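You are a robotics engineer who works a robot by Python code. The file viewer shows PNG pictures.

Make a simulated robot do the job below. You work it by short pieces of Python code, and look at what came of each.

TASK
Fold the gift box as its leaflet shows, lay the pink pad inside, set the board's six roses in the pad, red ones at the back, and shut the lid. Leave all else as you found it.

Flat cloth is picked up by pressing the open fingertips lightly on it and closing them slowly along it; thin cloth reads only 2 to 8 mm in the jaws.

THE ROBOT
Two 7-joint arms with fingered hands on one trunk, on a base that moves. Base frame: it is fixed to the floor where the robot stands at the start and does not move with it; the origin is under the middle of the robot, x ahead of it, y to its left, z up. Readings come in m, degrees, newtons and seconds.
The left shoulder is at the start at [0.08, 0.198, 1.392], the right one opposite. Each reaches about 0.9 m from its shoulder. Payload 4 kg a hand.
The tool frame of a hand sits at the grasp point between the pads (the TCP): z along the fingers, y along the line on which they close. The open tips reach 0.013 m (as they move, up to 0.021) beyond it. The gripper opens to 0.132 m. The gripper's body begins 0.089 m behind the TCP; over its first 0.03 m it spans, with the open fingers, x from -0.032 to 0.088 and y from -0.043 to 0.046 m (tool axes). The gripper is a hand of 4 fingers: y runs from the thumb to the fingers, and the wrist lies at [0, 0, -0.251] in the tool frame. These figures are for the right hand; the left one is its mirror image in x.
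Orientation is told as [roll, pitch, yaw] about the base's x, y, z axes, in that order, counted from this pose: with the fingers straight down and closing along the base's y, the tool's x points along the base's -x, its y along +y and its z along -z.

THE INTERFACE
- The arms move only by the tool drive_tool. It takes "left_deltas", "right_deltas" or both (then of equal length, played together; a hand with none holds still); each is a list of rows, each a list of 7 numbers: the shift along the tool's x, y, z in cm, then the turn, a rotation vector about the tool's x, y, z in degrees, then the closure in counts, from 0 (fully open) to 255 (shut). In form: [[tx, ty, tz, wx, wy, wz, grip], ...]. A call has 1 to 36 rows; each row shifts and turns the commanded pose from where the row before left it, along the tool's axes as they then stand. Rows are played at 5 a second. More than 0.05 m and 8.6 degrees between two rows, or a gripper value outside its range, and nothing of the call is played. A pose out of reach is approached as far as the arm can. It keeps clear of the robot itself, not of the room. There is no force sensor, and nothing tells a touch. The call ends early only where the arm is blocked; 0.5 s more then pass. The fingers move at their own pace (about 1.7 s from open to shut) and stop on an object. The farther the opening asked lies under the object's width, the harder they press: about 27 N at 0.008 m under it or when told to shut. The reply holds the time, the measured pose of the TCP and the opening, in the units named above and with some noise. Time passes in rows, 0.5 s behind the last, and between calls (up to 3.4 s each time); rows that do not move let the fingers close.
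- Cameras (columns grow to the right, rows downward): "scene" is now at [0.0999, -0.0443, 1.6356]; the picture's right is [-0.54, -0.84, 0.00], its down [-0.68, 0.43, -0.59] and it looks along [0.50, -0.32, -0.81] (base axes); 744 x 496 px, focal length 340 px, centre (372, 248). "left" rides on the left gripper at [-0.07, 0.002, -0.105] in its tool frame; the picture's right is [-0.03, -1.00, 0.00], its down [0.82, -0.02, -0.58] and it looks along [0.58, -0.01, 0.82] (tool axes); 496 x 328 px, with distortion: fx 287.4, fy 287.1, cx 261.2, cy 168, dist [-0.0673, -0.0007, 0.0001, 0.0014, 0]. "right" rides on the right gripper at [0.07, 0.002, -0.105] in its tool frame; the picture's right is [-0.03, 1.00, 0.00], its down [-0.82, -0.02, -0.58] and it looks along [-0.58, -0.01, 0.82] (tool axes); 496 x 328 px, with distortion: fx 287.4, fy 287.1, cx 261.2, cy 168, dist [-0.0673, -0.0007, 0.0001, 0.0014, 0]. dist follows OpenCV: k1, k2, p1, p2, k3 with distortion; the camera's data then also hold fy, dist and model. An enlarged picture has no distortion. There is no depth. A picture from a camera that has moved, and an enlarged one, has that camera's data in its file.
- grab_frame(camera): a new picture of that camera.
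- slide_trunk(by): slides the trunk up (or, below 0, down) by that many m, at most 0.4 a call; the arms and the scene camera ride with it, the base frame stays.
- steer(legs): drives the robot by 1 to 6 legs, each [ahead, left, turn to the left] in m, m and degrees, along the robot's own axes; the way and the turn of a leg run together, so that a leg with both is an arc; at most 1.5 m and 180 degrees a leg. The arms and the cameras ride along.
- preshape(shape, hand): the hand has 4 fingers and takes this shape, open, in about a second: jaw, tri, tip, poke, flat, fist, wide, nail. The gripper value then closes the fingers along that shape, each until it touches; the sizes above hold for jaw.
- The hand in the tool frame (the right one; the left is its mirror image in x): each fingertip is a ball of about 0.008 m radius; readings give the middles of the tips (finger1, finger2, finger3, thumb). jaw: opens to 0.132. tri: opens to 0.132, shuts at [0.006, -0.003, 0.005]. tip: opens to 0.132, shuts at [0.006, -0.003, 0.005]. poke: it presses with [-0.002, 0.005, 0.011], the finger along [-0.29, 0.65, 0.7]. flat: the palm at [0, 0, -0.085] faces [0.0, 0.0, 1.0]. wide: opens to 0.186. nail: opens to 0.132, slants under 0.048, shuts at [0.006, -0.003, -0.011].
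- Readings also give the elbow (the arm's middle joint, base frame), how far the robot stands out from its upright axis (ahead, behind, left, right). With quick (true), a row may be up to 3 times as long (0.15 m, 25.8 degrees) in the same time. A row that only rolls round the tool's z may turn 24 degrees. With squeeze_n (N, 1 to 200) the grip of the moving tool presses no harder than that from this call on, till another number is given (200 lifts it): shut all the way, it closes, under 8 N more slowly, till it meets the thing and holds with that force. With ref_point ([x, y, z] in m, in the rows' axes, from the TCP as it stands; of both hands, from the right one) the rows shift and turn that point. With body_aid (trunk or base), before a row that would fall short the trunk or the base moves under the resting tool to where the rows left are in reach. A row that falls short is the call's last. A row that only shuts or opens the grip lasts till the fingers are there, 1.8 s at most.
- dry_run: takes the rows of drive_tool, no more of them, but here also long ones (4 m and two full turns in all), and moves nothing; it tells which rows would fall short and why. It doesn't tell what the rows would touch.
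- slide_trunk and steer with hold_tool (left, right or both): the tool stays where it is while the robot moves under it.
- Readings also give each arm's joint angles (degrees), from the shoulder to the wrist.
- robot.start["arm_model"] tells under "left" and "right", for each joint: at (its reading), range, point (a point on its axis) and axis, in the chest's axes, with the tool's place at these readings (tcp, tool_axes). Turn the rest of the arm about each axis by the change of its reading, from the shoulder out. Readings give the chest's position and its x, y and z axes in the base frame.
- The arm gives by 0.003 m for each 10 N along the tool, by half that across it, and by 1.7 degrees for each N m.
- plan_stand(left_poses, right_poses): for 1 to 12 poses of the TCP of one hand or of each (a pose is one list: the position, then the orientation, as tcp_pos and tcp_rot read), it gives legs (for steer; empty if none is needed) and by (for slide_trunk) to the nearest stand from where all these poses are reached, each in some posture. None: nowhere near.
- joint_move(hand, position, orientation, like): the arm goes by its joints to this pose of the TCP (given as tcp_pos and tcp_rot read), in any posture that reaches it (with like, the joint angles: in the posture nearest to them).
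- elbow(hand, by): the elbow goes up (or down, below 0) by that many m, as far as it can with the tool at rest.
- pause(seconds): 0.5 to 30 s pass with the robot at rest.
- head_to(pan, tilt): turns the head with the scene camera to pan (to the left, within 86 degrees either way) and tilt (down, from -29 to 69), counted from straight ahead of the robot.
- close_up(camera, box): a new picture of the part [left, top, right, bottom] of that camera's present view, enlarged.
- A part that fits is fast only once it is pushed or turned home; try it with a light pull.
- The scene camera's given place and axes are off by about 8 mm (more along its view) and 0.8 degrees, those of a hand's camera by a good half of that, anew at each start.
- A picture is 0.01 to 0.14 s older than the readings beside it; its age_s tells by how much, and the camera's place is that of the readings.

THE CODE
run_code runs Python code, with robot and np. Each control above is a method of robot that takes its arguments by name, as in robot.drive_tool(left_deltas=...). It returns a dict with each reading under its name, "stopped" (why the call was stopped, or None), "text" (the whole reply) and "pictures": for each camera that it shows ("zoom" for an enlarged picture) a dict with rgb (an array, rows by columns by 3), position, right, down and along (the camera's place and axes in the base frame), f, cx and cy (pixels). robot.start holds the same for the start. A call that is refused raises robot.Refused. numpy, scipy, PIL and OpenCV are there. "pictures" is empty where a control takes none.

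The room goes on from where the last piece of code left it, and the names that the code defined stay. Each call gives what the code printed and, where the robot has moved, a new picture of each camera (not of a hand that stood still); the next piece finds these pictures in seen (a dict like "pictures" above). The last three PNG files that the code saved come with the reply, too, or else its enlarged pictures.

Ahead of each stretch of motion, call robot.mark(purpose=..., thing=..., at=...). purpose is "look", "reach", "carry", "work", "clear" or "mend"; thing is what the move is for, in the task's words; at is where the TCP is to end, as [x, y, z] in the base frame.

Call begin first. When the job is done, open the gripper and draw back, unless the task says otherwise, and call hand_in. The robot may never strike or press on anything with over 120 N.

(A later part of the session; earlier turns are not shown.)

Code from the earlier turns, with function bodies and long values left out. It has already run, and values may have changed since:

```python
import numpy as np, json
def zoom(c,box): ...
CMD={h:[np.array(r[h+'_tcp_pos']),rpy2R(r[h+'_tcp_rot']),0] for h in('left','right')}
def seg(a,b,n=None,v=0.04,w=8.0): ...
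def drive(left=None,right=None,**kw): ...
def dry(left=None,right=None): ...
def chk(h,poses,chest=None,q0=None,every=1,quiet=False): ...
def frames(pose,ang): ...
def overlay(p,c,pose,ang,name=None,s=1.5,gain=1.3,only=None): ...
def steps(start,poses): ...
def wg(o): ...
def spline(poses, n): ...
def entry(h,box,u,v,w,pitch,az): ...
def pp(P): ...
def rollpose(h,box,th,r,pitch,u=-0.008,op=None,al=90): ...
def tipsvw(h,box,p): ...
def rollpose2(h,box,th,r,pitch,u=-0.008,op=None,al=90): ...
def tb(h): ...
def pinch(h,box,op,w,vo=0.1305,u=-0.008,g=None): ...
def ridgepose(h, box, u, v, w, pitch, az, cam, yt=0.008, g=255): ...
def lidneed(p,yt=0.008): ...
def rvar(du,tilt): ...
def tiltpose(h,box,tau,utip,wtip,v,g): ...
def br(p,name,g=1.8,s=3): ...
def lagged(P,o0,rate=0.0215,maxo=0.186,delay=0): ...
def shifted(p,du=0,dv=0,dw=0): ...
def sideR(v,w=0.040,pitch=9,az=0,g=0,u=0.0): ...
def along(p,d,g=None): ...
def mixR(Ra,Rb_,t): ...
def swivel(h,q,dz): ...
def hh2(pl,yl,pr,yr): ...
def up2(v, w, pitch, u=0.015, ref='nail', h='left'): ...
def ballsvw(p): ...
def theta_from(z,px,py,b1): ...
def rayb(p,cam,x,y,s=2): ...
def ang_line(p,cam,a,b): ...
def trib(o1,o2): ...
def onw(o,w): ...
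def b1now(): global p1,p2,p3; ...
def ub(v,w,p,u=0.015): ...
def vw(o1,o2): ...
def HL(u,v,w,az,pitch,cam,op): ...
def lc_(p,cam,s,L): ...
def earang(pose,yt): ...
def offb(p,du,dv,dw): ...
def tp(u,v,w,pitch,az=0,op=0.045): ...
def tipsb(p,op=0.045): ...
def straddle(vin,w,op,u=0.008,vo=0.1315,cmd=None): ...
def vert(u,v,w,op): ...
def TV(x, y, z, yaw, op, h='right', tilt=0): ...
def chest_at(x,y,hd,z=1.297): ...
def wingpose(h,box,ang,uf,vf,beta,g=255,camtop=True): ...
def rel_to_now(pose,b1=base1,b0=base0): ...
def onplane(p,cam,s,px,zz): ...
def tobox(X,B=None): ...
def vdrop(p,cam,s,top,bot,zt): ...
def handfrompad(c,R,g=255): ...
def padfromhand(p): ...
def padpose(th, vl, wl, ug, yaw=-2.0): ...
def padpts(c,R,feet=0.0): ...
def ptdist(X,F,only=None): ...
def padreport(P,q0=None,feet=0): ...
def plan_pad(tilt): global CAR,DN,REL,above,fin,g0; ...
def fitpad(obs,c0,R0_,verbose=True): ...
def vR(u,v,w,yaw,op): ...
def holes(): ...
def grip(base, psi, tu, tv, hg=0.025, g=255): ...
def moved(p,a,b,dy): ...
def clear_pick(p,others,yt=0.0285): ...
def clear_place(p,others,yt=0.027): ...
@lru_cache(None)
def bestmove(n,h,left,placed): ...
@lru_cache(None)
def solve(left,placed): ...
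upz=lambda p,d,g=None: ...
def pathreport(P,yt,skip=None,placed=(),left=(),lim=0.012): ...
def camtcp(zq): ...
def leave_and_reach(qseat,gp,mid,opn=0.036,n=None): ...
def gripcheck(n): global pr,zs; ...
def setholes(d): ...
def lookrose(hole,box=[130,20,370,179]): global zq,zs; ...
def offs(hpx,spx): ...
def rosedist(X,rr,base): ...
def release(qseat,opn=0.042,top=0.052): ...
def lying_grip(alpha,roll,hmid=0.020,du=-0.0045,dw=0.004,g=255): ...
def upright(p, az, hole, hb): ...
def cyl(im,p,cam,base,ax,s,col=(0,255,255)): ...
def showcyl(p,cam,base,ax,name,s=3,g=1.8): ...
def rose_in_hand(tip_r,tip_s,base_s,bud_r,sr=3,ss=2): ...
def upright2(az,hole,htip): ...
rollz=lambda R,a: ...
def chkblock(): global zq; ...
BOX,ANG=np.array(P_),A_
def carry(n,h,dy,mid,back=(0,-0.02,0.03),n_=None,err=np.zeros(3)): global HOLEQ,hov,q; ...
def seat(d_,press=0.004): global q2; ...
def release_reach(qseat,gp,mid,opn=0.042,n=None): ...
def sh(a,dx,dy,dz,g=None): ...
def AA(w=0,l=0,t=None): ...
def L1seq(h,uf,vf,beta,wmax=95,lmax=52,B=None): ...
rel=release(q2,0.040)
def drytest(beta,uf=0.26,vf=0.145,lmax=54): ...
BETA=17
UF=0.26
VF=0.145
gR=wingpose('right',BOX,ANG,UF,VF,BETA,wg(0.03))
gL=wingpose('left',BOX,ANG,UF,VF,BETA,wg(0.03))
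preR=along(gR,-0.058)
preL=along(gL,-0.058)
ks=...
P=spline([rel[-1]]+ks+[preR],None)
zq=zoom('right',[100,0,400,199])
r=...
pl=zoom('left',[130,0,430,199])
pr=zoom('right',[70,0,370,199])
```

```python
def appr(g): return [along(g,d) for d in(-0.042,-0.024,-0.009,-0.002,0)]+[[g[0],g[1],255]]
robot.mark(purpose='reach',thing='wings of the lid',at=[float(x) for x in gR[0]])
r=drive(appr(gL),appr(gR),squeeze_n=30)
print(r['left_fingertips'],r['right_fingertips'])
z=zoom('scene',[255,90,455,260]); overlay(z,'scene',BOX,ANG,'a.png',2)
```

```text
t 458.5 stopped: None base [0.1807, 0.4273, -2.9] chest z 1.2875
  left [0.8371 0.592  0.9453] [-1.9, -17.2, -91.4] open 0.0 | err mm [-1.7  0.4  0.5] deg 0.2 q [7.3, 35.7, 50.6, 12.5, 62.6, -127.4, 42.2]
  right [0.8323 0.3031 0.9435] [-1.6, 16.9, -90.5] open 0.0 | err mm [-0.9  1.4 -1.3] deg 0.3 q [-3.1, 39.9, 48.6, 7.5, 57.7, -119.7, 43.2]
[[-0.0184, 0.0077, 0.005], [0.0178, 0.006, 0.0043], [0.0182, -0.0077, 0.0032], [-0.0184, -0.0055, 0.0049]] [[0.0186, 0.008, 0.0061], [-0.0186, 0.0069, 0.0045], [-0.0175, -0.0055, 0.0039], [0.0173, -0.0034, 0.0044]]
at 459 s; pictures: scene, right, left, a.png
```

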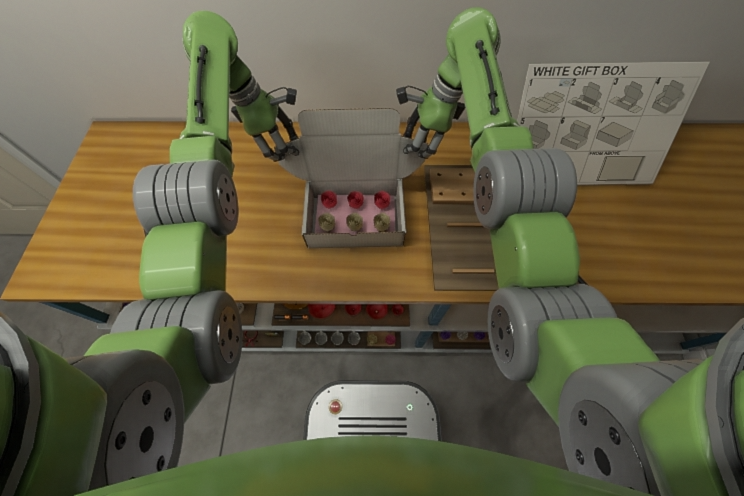

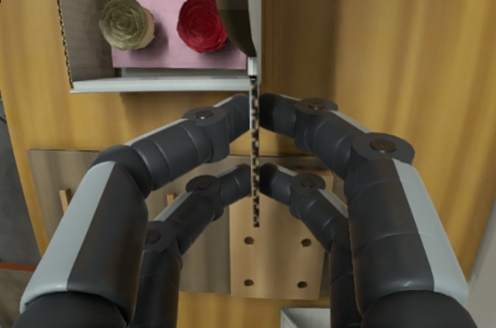

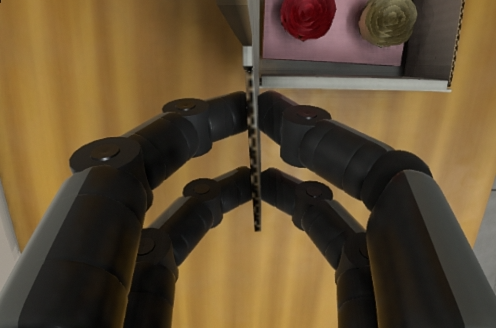

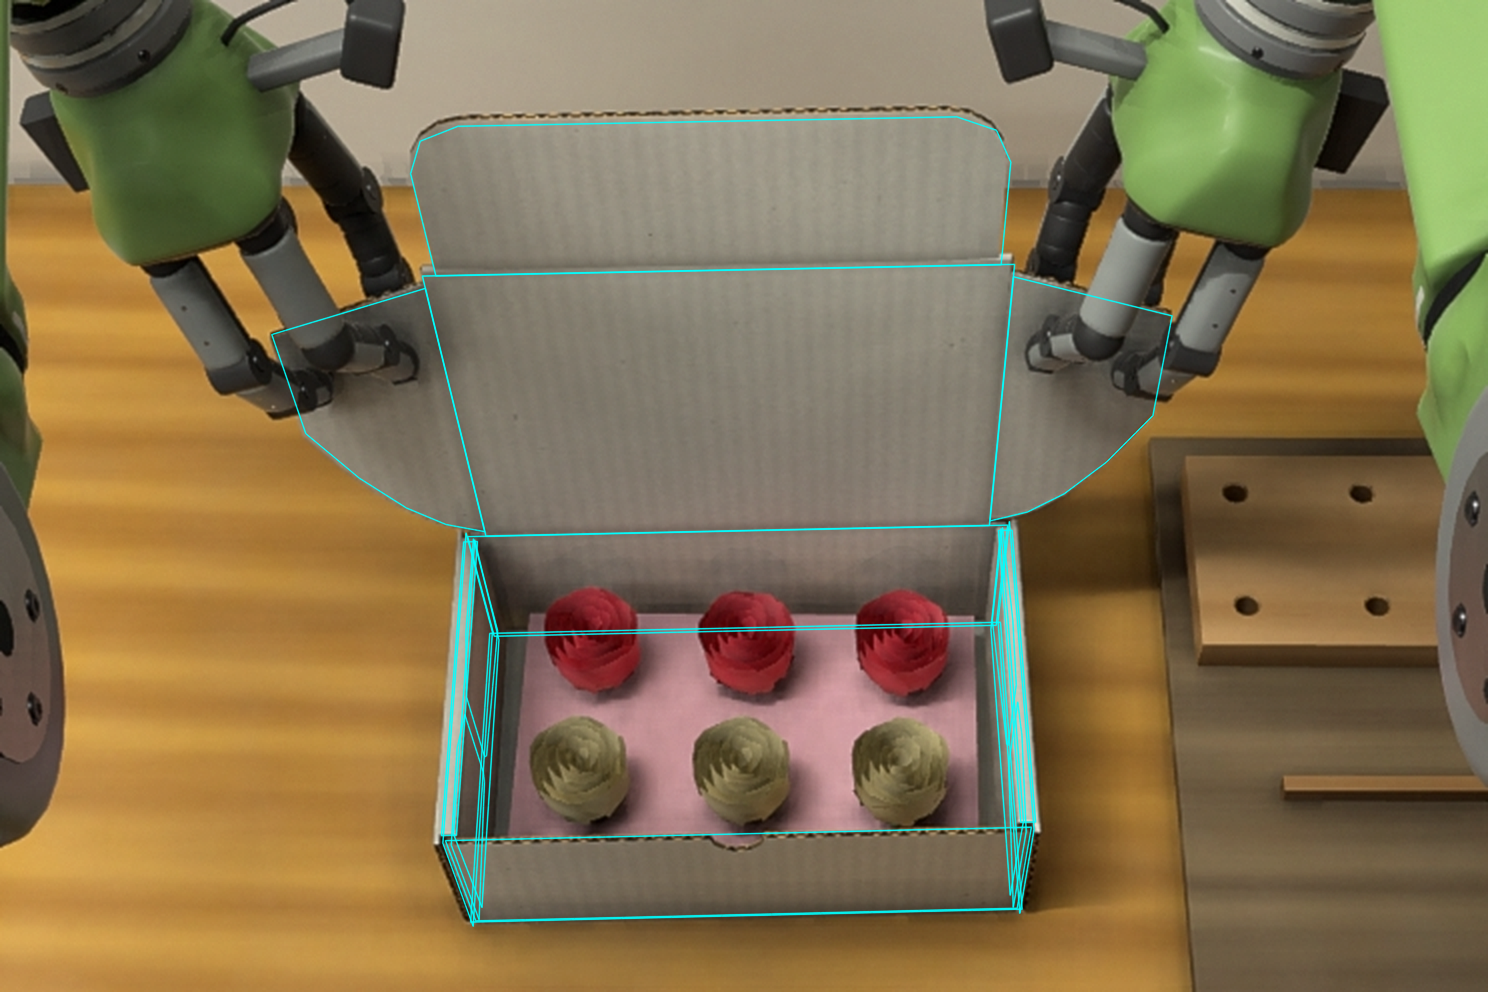

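```python
def WP(h,w,l,dz=0,g=255):
    p=wingpose(h,BOX,AA(w,l),UF,VF,BETA,g); p[0]=p[0]+[0,0,dz]; return p
ws=[3,9,16,23.5,31,38.5,46,53.5,61,68.5,76,83,89,93.5,96]
PLf=[WP('left',w,-1.4,-0.001*min(1,w/20)) for w in ws]; PRf=[WP('right',w,-1.4,-0.001*min(1,w/20)) for w in ws]
steps(CMD['left'],PLf); steps(CMD['right'],PRf)
d=dry(PLf,PRf)
if 'every row' in d['text']:
    robot.mark(purpose='work',thing='wings of the lid',at=[float(x) for x in PRf[-1][0]])
    r=drive(PLf,PRf)
    ANG=AA(96,-1.4)
    z=zoom('scene',[255,90,455,260]); overlay(z,'scene',BOX,ANG,'a.png',2)
    print(r['left_fingertips'],r['right_fingertips'])
```

```text
max step cm 0.5 deg 7.5
max step cm 0.5 deg 7.5
every row is in reach
left fingertips at the last pose, as now bent (base frame): [[0.82, 0.564, 0.945], [0.785, 0.559, 0.936], [0.786, 0.546, 0.936], [0.822, 0.552, 0.945]]
right fingertips at the last pose, as now bent (base frame): [[0.815, 0.332, 0.944], [0.781, 0.337, 0.936], [0.782, 0.349, 0.936], [0.816, 0.345, 0.945]]
t 461.9 stopped: None base [0.1807, 0.4273, -2.9] chest z 1.2846
  left [0.8005 0.5538 0.9454] [0.1, -15.1, 4.1] open 0.0 | err mm [-2.2  0.1  0.5] deg 0.7 q [-6.2, -1.8, 90.3, 15.9, 31.4, -108.8, 137.7]
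  right [0.7975 0.342  0.9451] [0.4, 15.5, 173.3] open 0.0 | err mm [-1.   1.   0.2] deg 0.5 q [-17.5, 6.9, 83.4, 12.8, 28.3, -107.6, 145.1]
[[-0.0178, 0.007, 0.0055], [0.0178, 0.006, 0.0043], [0.018, -0.0054, 0.0048], [-0.0184, -0.0055, 0.0049]] [[0.0185, 0.0061, 0.0041], [-0.0186, 0.0069, 0.0045], [-0.0175, -0.0055, 0.0039], [0.018, -0.0059, 0.0047]]
at 462 s; pictures: scene, right, left, a.png
```

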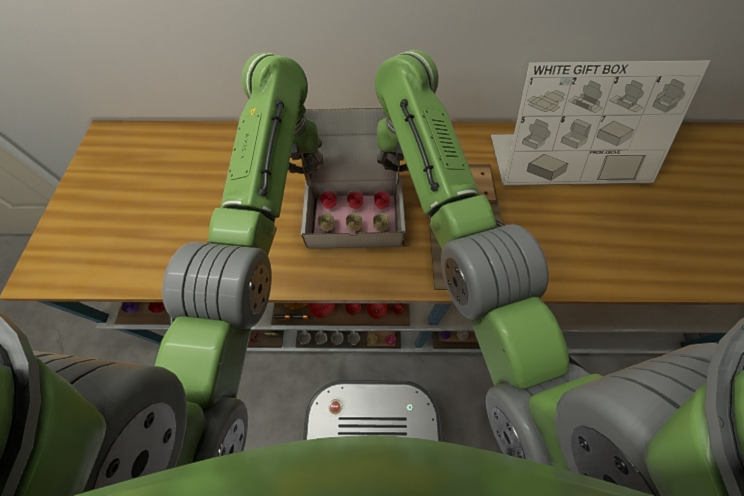

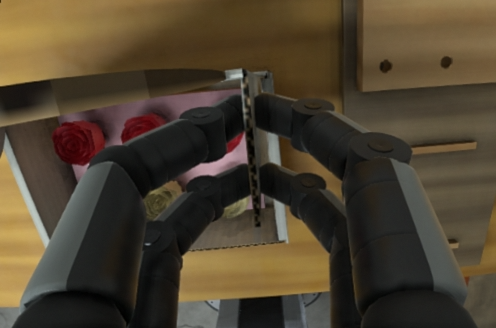

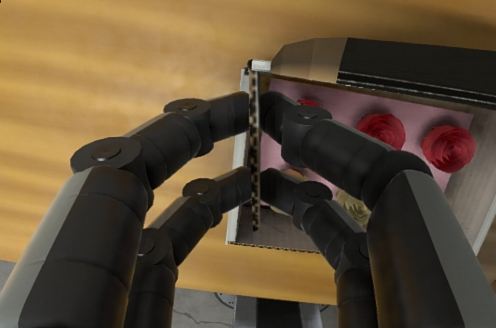

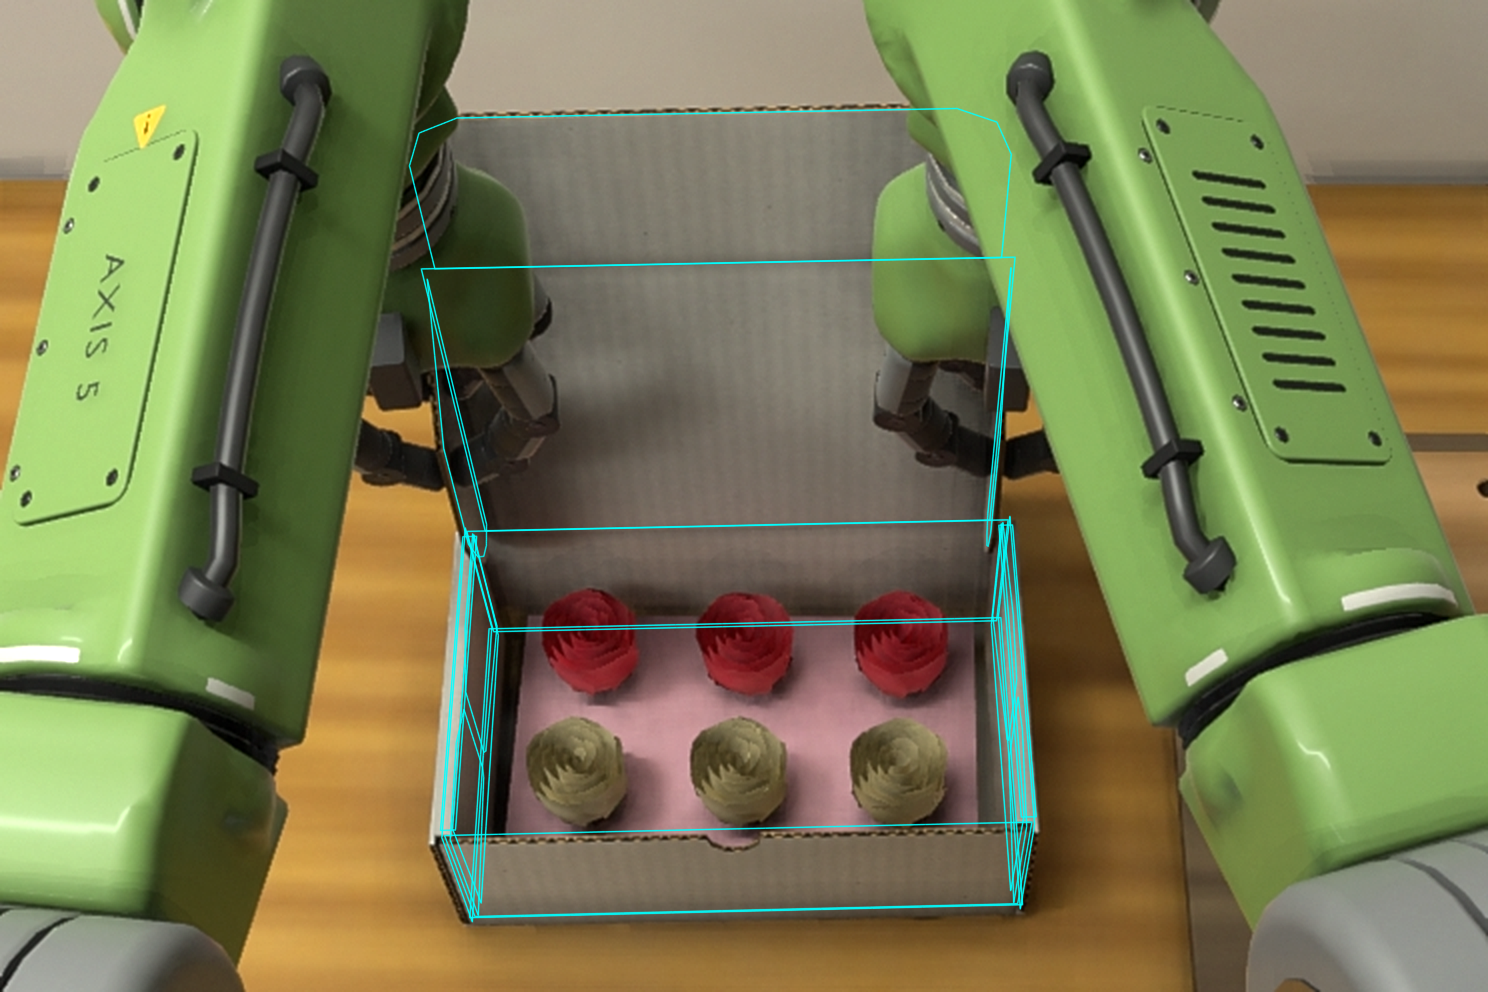

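```python
pl=zoom('left',[110,50,410,249]); pr=zoom('right',[110,50,410,249])
overlay(pl,'left',BOX,ANG,'b.png',2.5,gain=1.6); overlay(pr,'right',BOX,ANG,'c.png',2.5,gain=1.6)
z=zoom('scene',[290,140,420,226]); br(z,'a.png',1.7,2)
```

```text
at 462 s; pictures: b.png, c.png, a.png
```

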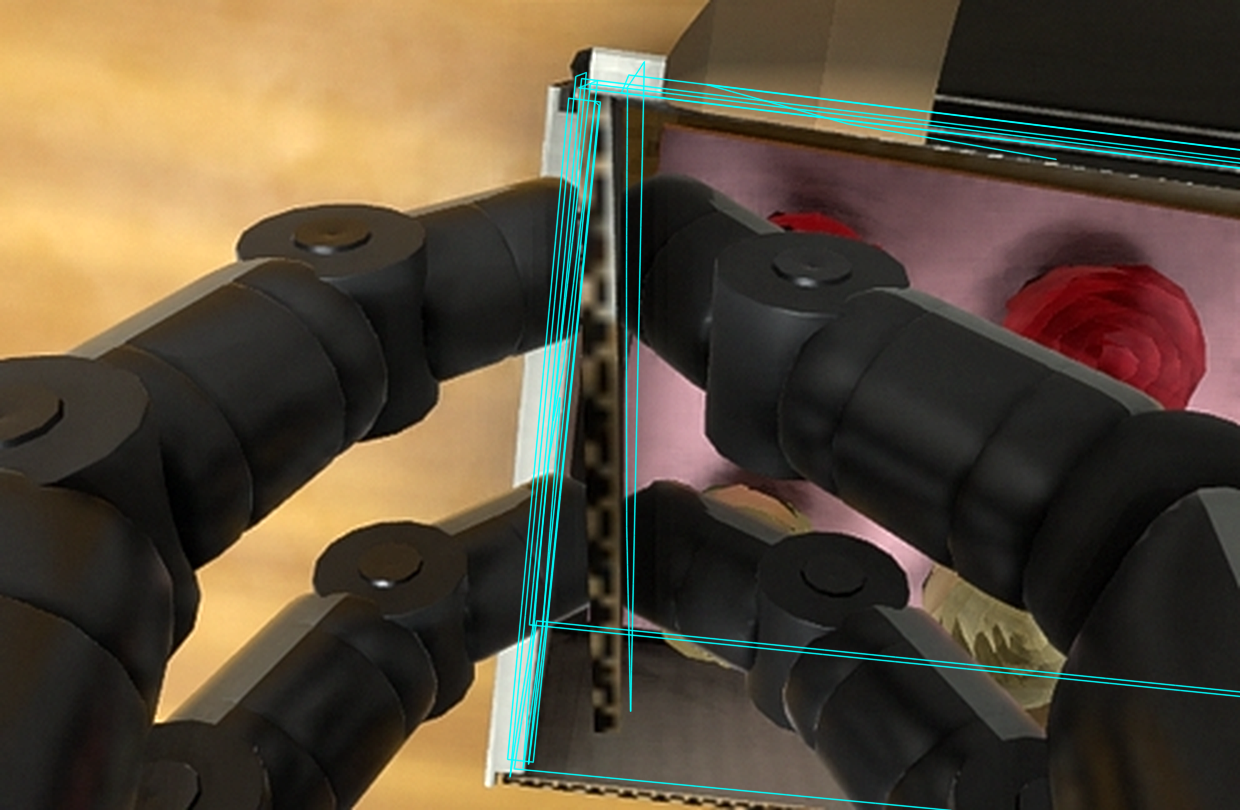

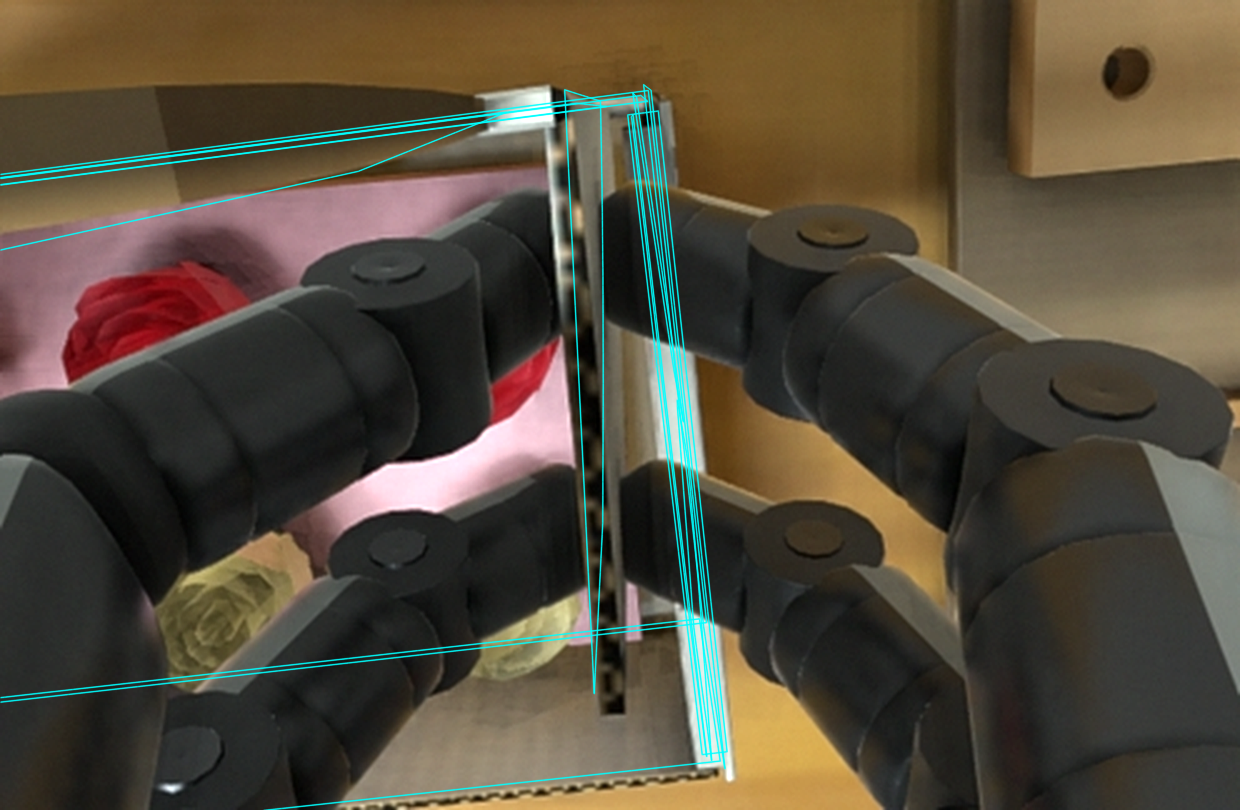

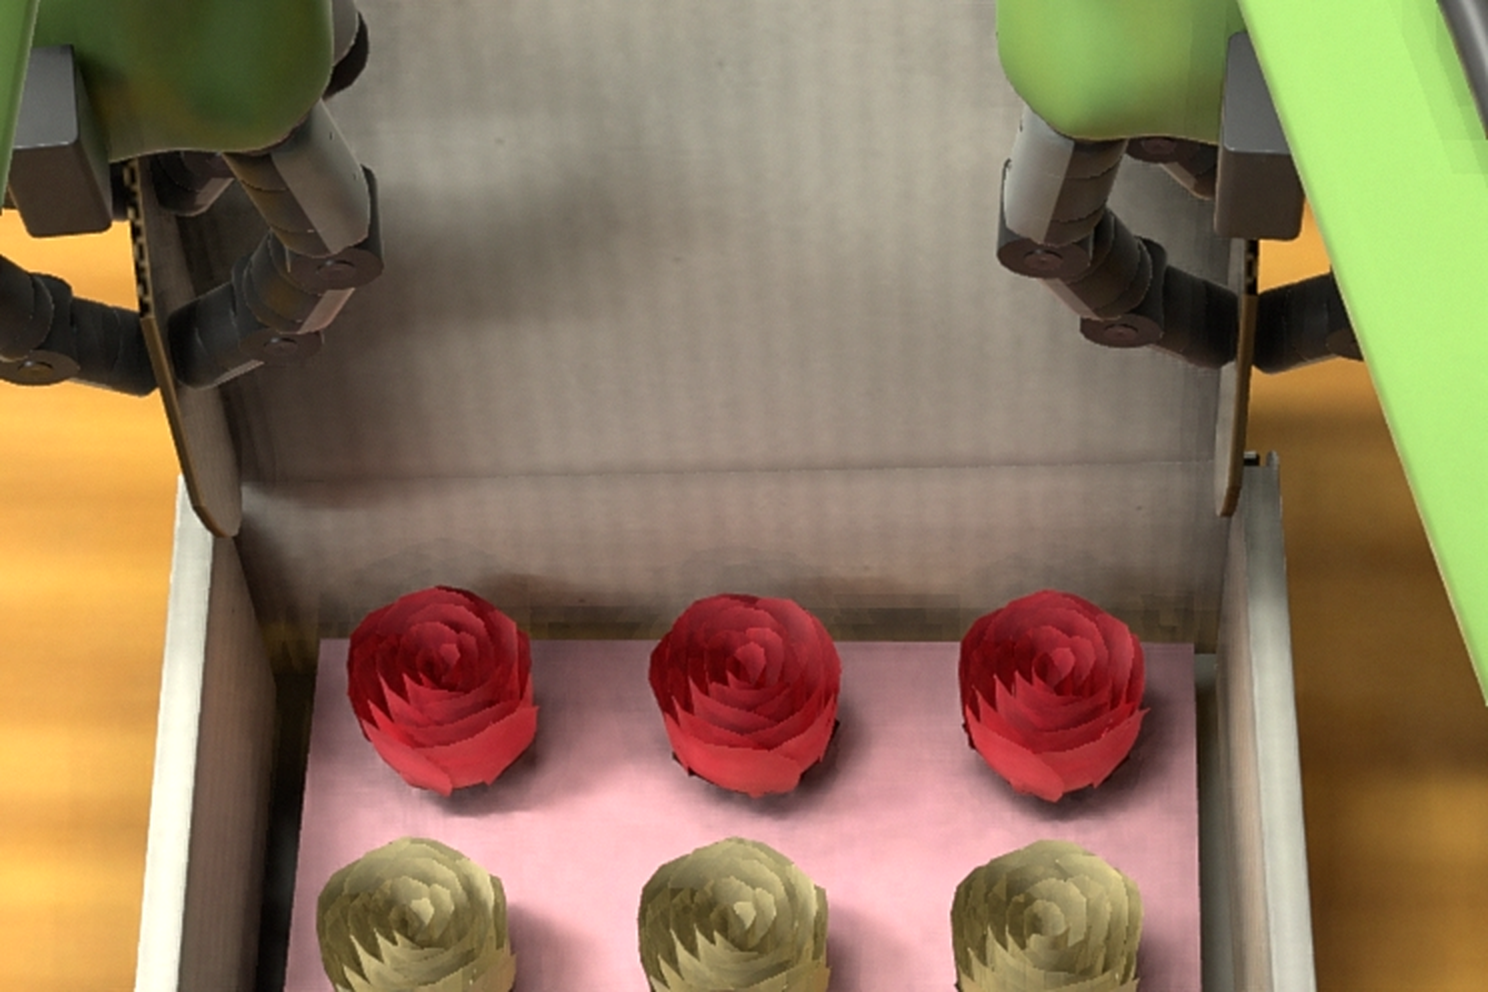

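```python
ls=[1.5,6.5,12.5,18.5,24.5,30,34,36]
PLf=[WP('left',96,l,-0.001) for l in ls]; PRf=[WP('right',96+min(1,l/12),l,-0.001) for l in ls]
steps(CMD['left'],PLf)
d=dry(PLf,PRf)
if 'every row' in d['text']:
    robot.mark(purpose='work',thing='lid',at=[float(x) for x in PRf[-1][0]])
    r=drive(PLf,PRf)
    ANG=AA(96,36)
    z=zoom('scene',[270,130,440,260]); overlay(z,'scene',BOX,ANG,'a.png',2)
    pl=zoom('left',[110,50,410,249]); pr=zoom('right',[110,50,410,249]); br(pl,'b.png',1.6,2); br(pr,'c.png',1.6,2)
```

```text
max step cm 1.2 deg 6.0
every row is in reach
left fingertips at the last pose, as now bent (base frame): [[0.755, 0.565, 0.914], [0.733, 0.561, 0.885], [0.733, 0.549, 0.887], [0.757, 0.553, 0.915]]
right fingertips at the last pose, as now bent (base frame): [[0.75, 0.335, 0.914], [0.728, 0.339, 0.885], [0.73, 0.351, 0.886], [0.752, 0.347, 0.914]]
t 464.0 stopped: None base [0.1807, 0.4273, -2.9] chest z 1.2879
  left [0.7384 0.5561 0.9034] [-5.7, -52.3, 7.9] open 0.0 | err mm [-3.3  1.2  0.3] deg 0.4 q [-11.4, -51.3, 75.0, 75.5, -0.6, -56.8, 129.2]
  right [0.7351 0.344  0.9032] [-5.7, 52.1, 168.8] open 0.0 | err mm [-2.5  1.2  0. ] deg 0.6 q [-27.5, -49.6, 88.9, 54.6, -14.5, -57.7, 148.8]
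at 464 s; pictures: scene, right, left, a.png, b.png, c.png
```

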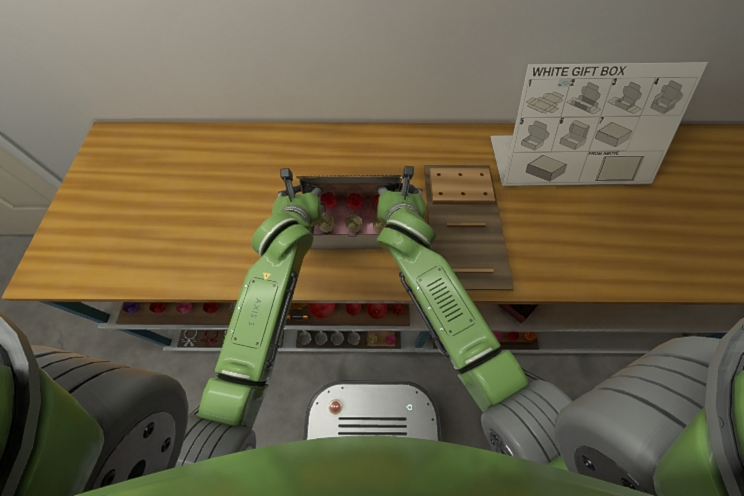

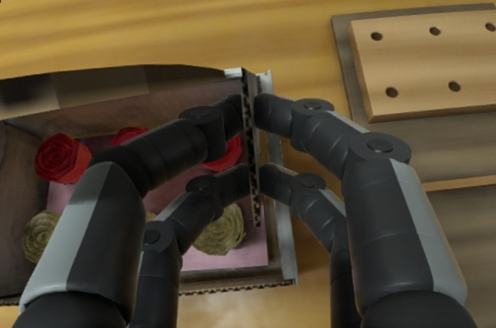

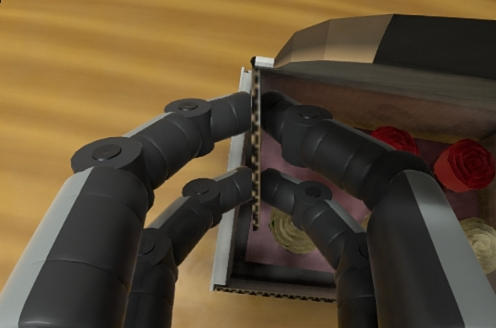

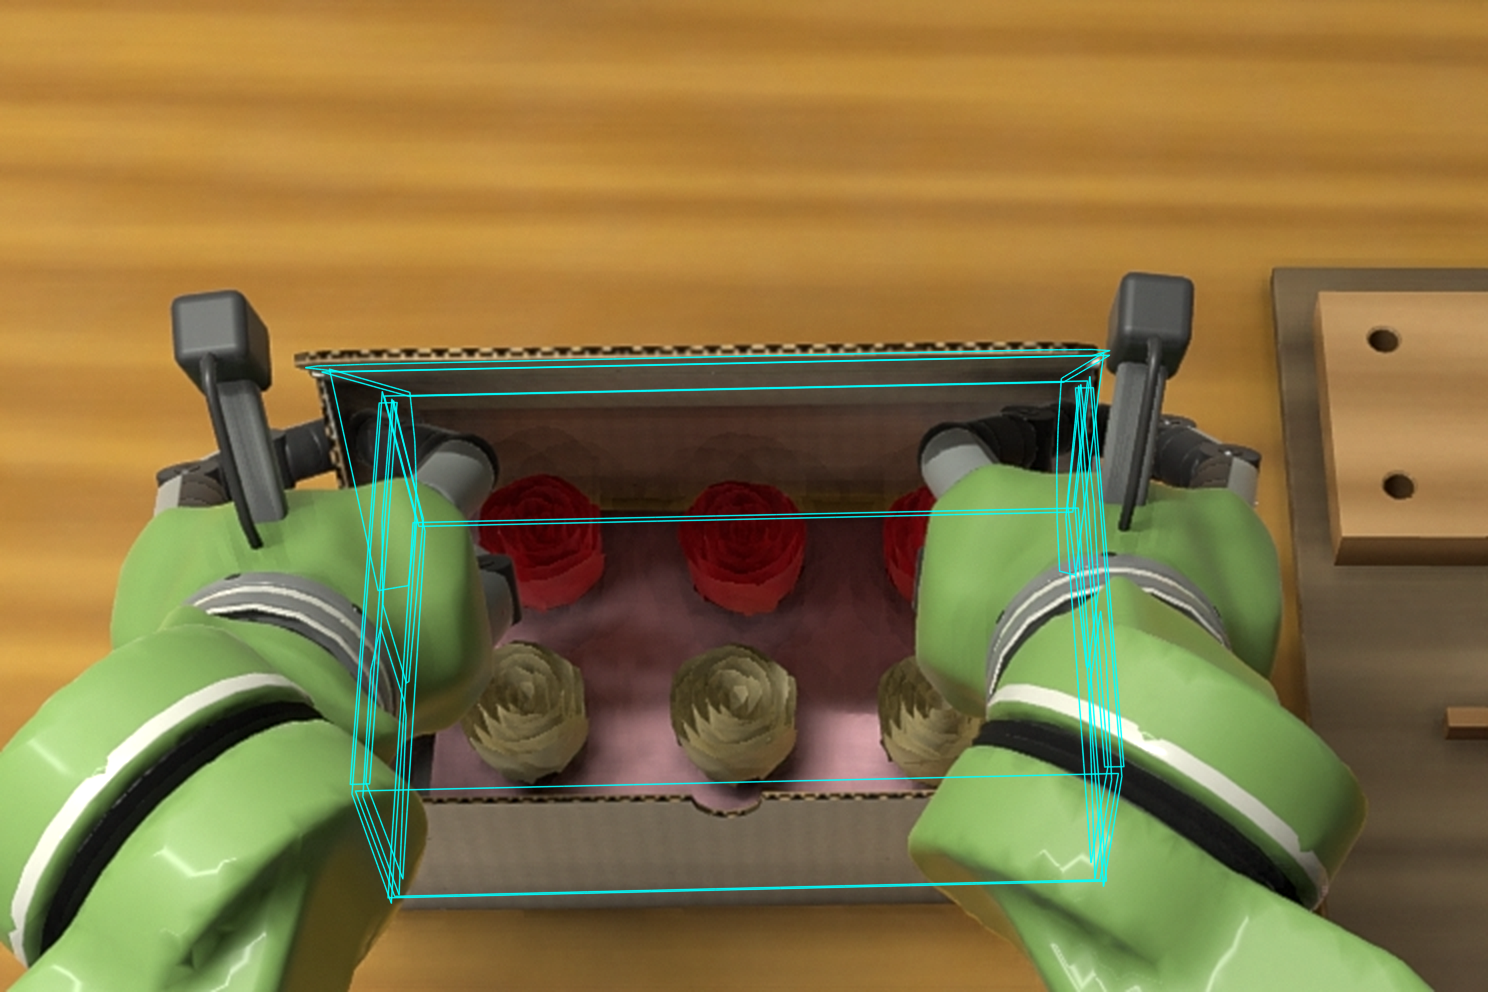

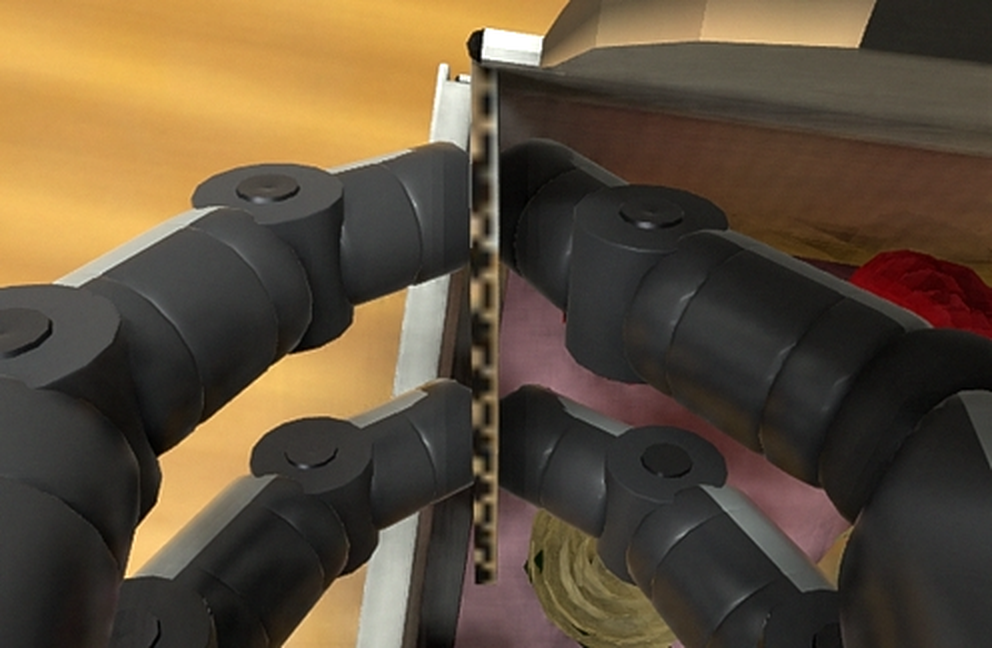

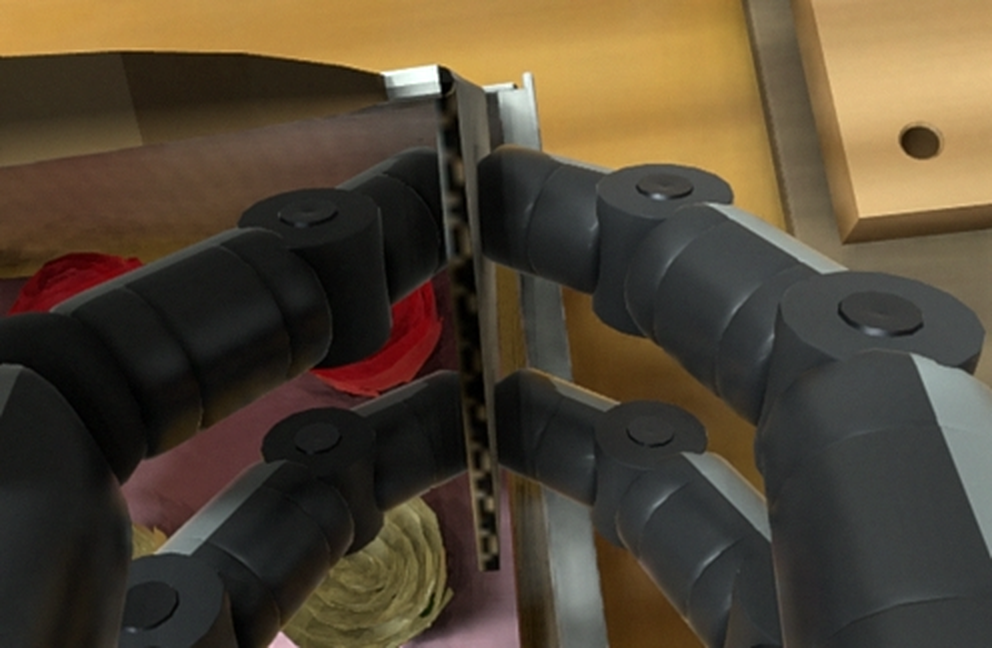

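```python
pl0=robot.grab_frame(camera='left')['pictures']['left']; pr0=robot.grab_frame(camera='right')['pictures']['right']
br(z,'a.png',1.5,2)
overlay(pl0,'left',BOX,ANG,'b.png',3,gain=1.6); overlay(pr0,'right',BOX,ANG,'c.png',3,gain=1.6)
```

```text
at 464 s; pictures: a.png, b.png, c.png
```

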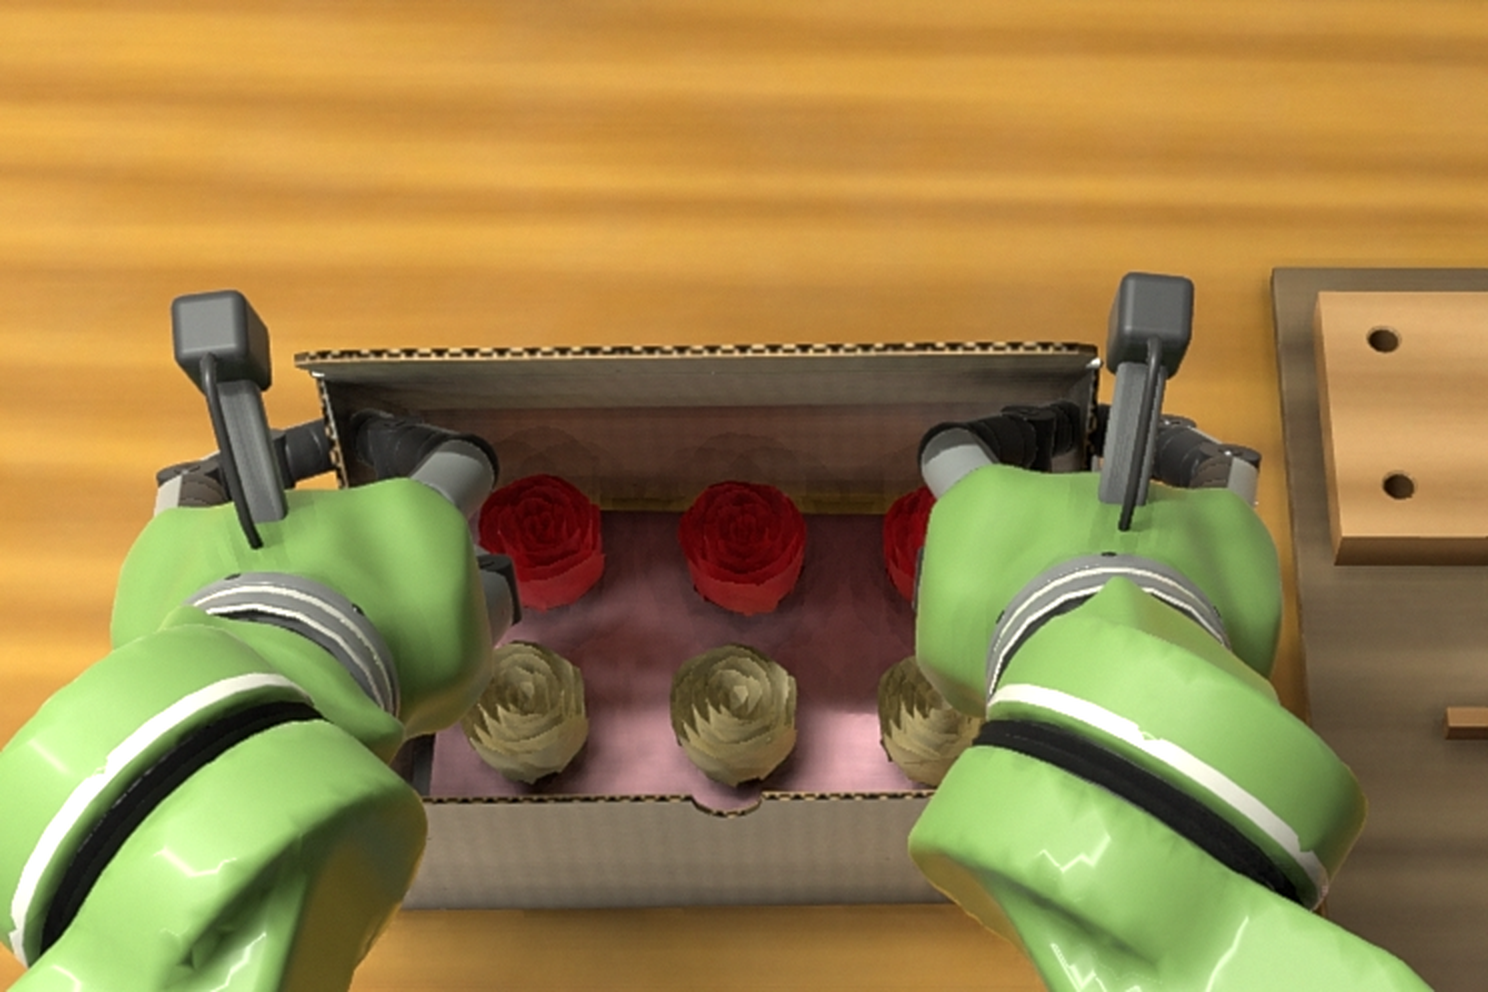

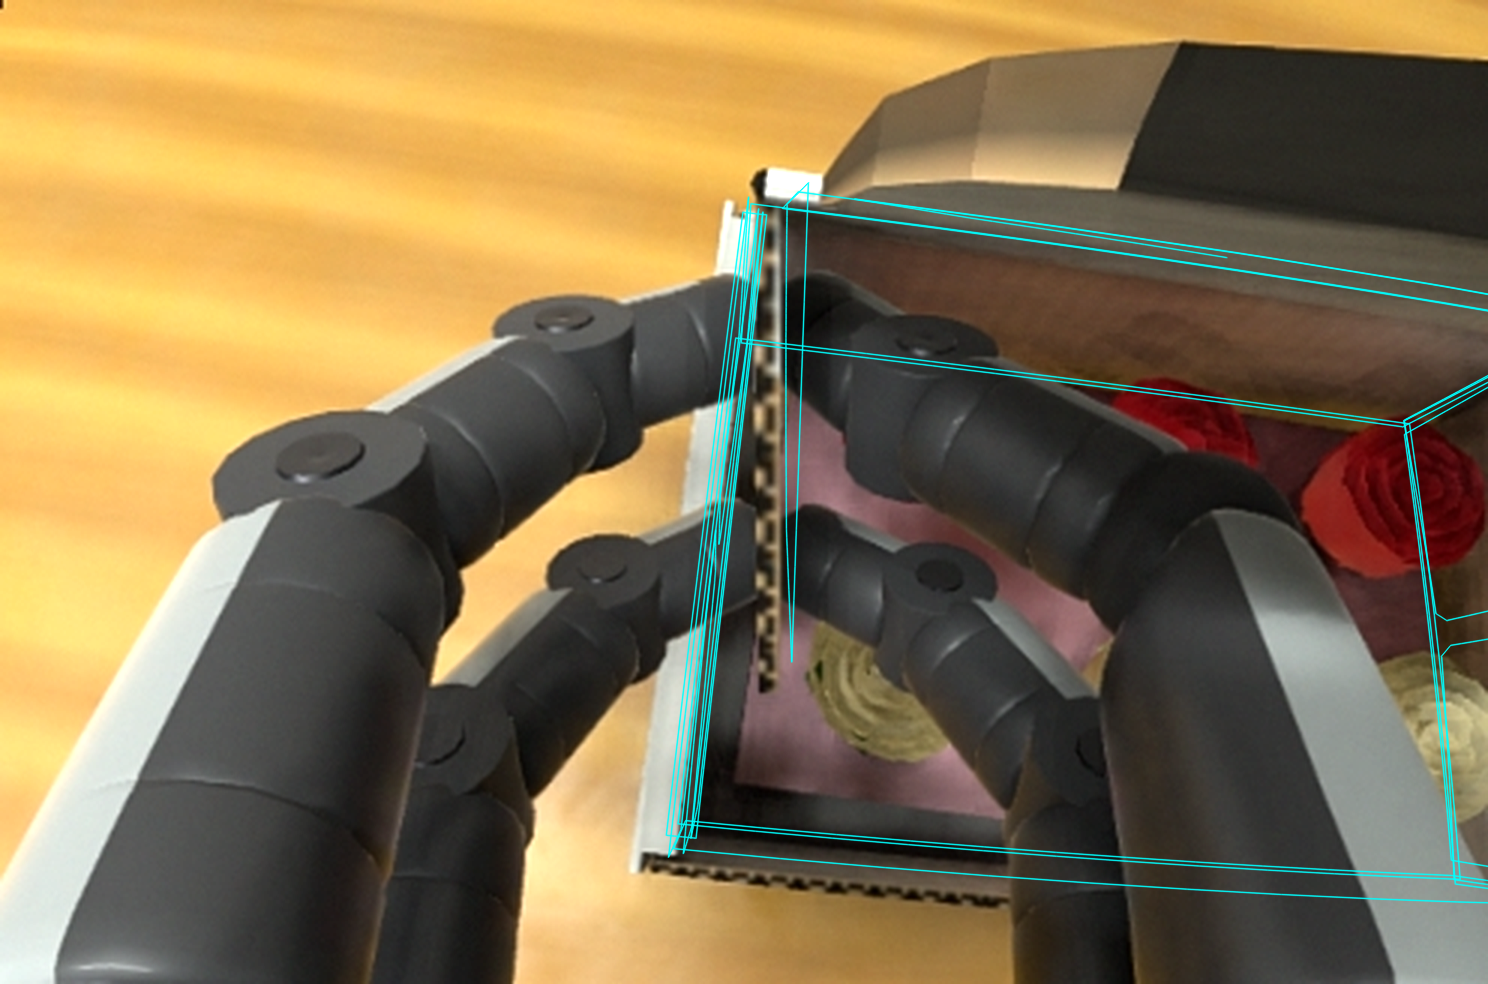

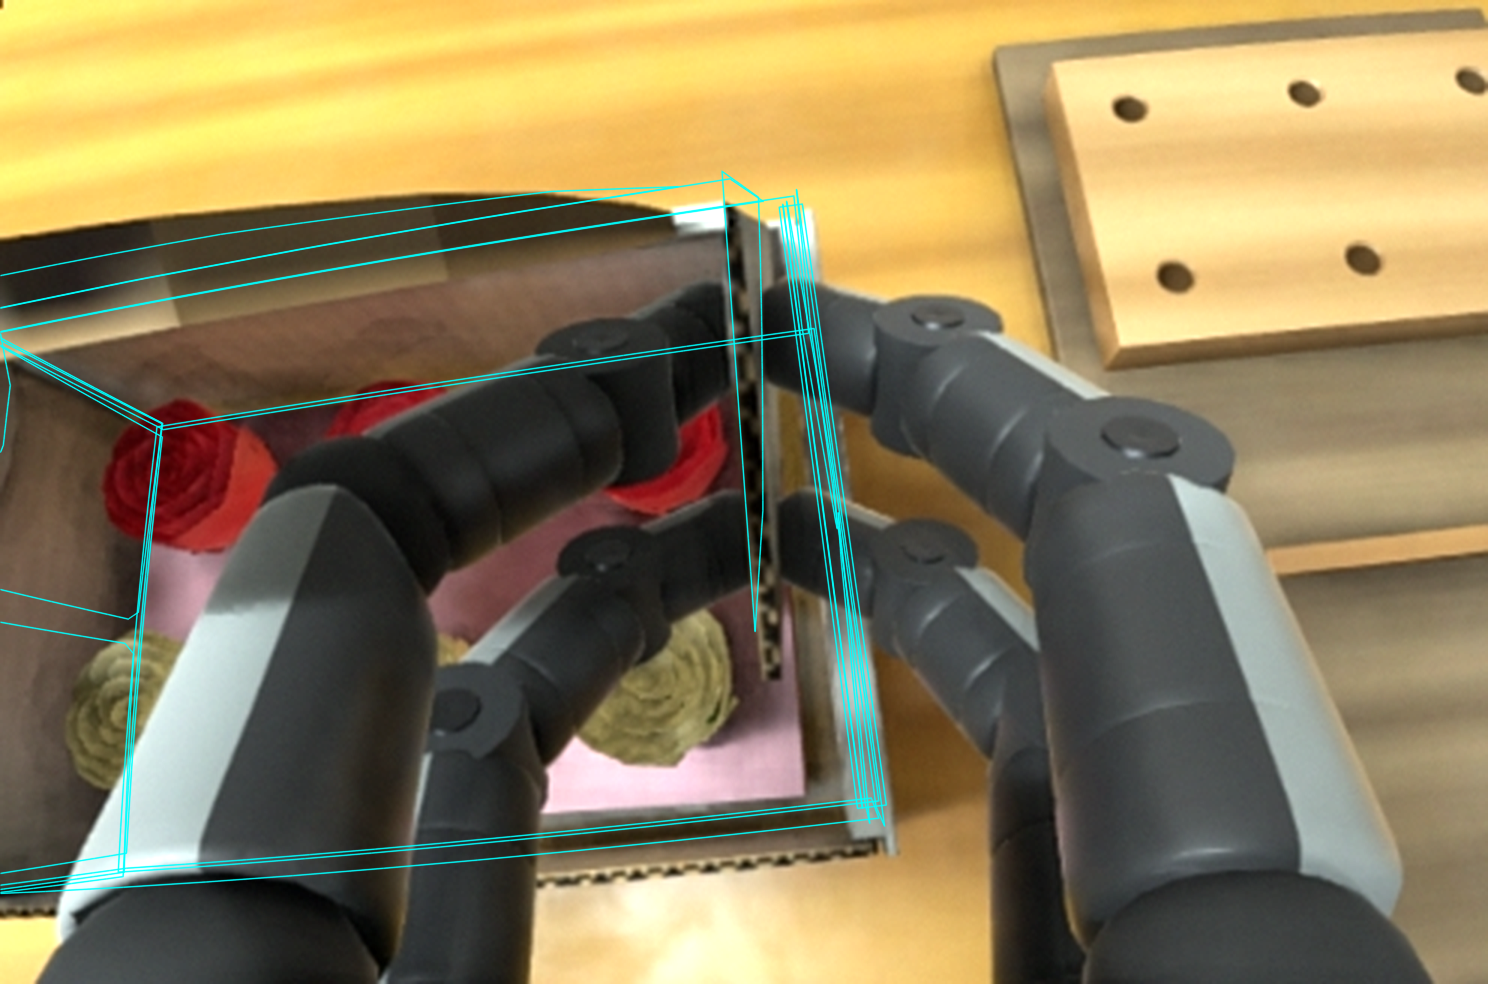

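```python
ls=[38.5,43,47.5,51.5,54,55]
PLf=[WP('left',96-(l-36)/19*1.5,l,-0.001) for l in ls]; PRf=[WP('right',97-(l-36)/19*1.5,l,-0.001) for l in ls]
for h,Pq in(('left',PLf),('right',PRf)): chk(h,Pq,every=5)
d=dry(PLf,PRf)
if 'every row' in d['text']:
    robot.mark(purpose='work',thing='lid',at=[float(x) for x in PRf[-1][0]])
    r=drive(PLf,PRf)
    ANG=AA(94,55)
    z=zoom('scene',[270,150,440,270]); overlay(z,'scene',BOX,ANG,'a.png',2)
    pl0=robot.grab_frame(camera='left')['pictures']['left']; pr0=robot.grab_frame(camera='right')['pictures']['right']
    overlay(pl0,'left',BOX,ANG,'b.png',3,gain=1.6); overlay(pr0,'right',BOX,ANG,'c.png',3,gain=1.6)
```

```text
0 [0.739 0.555 0.899] q [-12 -50  73  75  -5 -53 131] e 0.0mm 0.0 post 1.054 dq 4 elbow [0.24 0.63 1.04] wr [0.53 0.55 1.04]
5 [0.724 0.556 0.869] q [-14 -46  49  83 -41 -26 152] e 0.0mm 0.0 post 1.050 dq 3 elbow [0.2  0.64 1.  ] wr [0.49 0.56 0.95]
0 [0.735 0.343 0.899] q [-27 -49  86  55 -18 -53 150] e 0.0mm 0.0 post 0.696 dq 4 elbow [0.25 0.23 1.07] wr [0.53 0.36 1.04]
5 [0.72  0.342 0.869] q [-31 -38  49  77 -50 -40 171] e 0.0mm 0.0 post 0.691 dq 7 elbow [0.22 0.21 1.  ] wr [0.48 0.35 0.95]
every row is in reach
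left fingertips at the last pose, as now bent (base frame): [[0.734, 0.566, 0.884], [0.722, 0.562, 0.85], [0.722, 0.55, 0.851], [0.734, 0.554, 0.886]]
right fingertips at the last pose, as now bent (base frame): [[0.728, 0.335, 0.884], [0.717, 0.338, 0.849], [0.718, 0.35, 0.85], [0.73, 0.347, 0.884]]
t 465.9 stopped: None base [0.1807, 0.4273, -2.9] chest z 1.2865
  left [0.7226 0.5574 0.8694] [-10.8, -71.2, 11.2] open 0.0 | err mm [-1.5  1.3  0.1] deg 0.6 q [-13.7, -48.2, 51.9, 82.0, -41.2, -24.6, 150.6]
  right [0.7182 0.3434 0.8696] [-13.0, 71.2, 163.3] open 0.0 | err mm [-1.8  1.1  0.3] deg 0.4 q [-32.3, -40.5, 51.8, 75.6, -51.5, -40.8, 173.2]
at 466 s; pictures: scene, right, left, a.png, b.png, c.png
```

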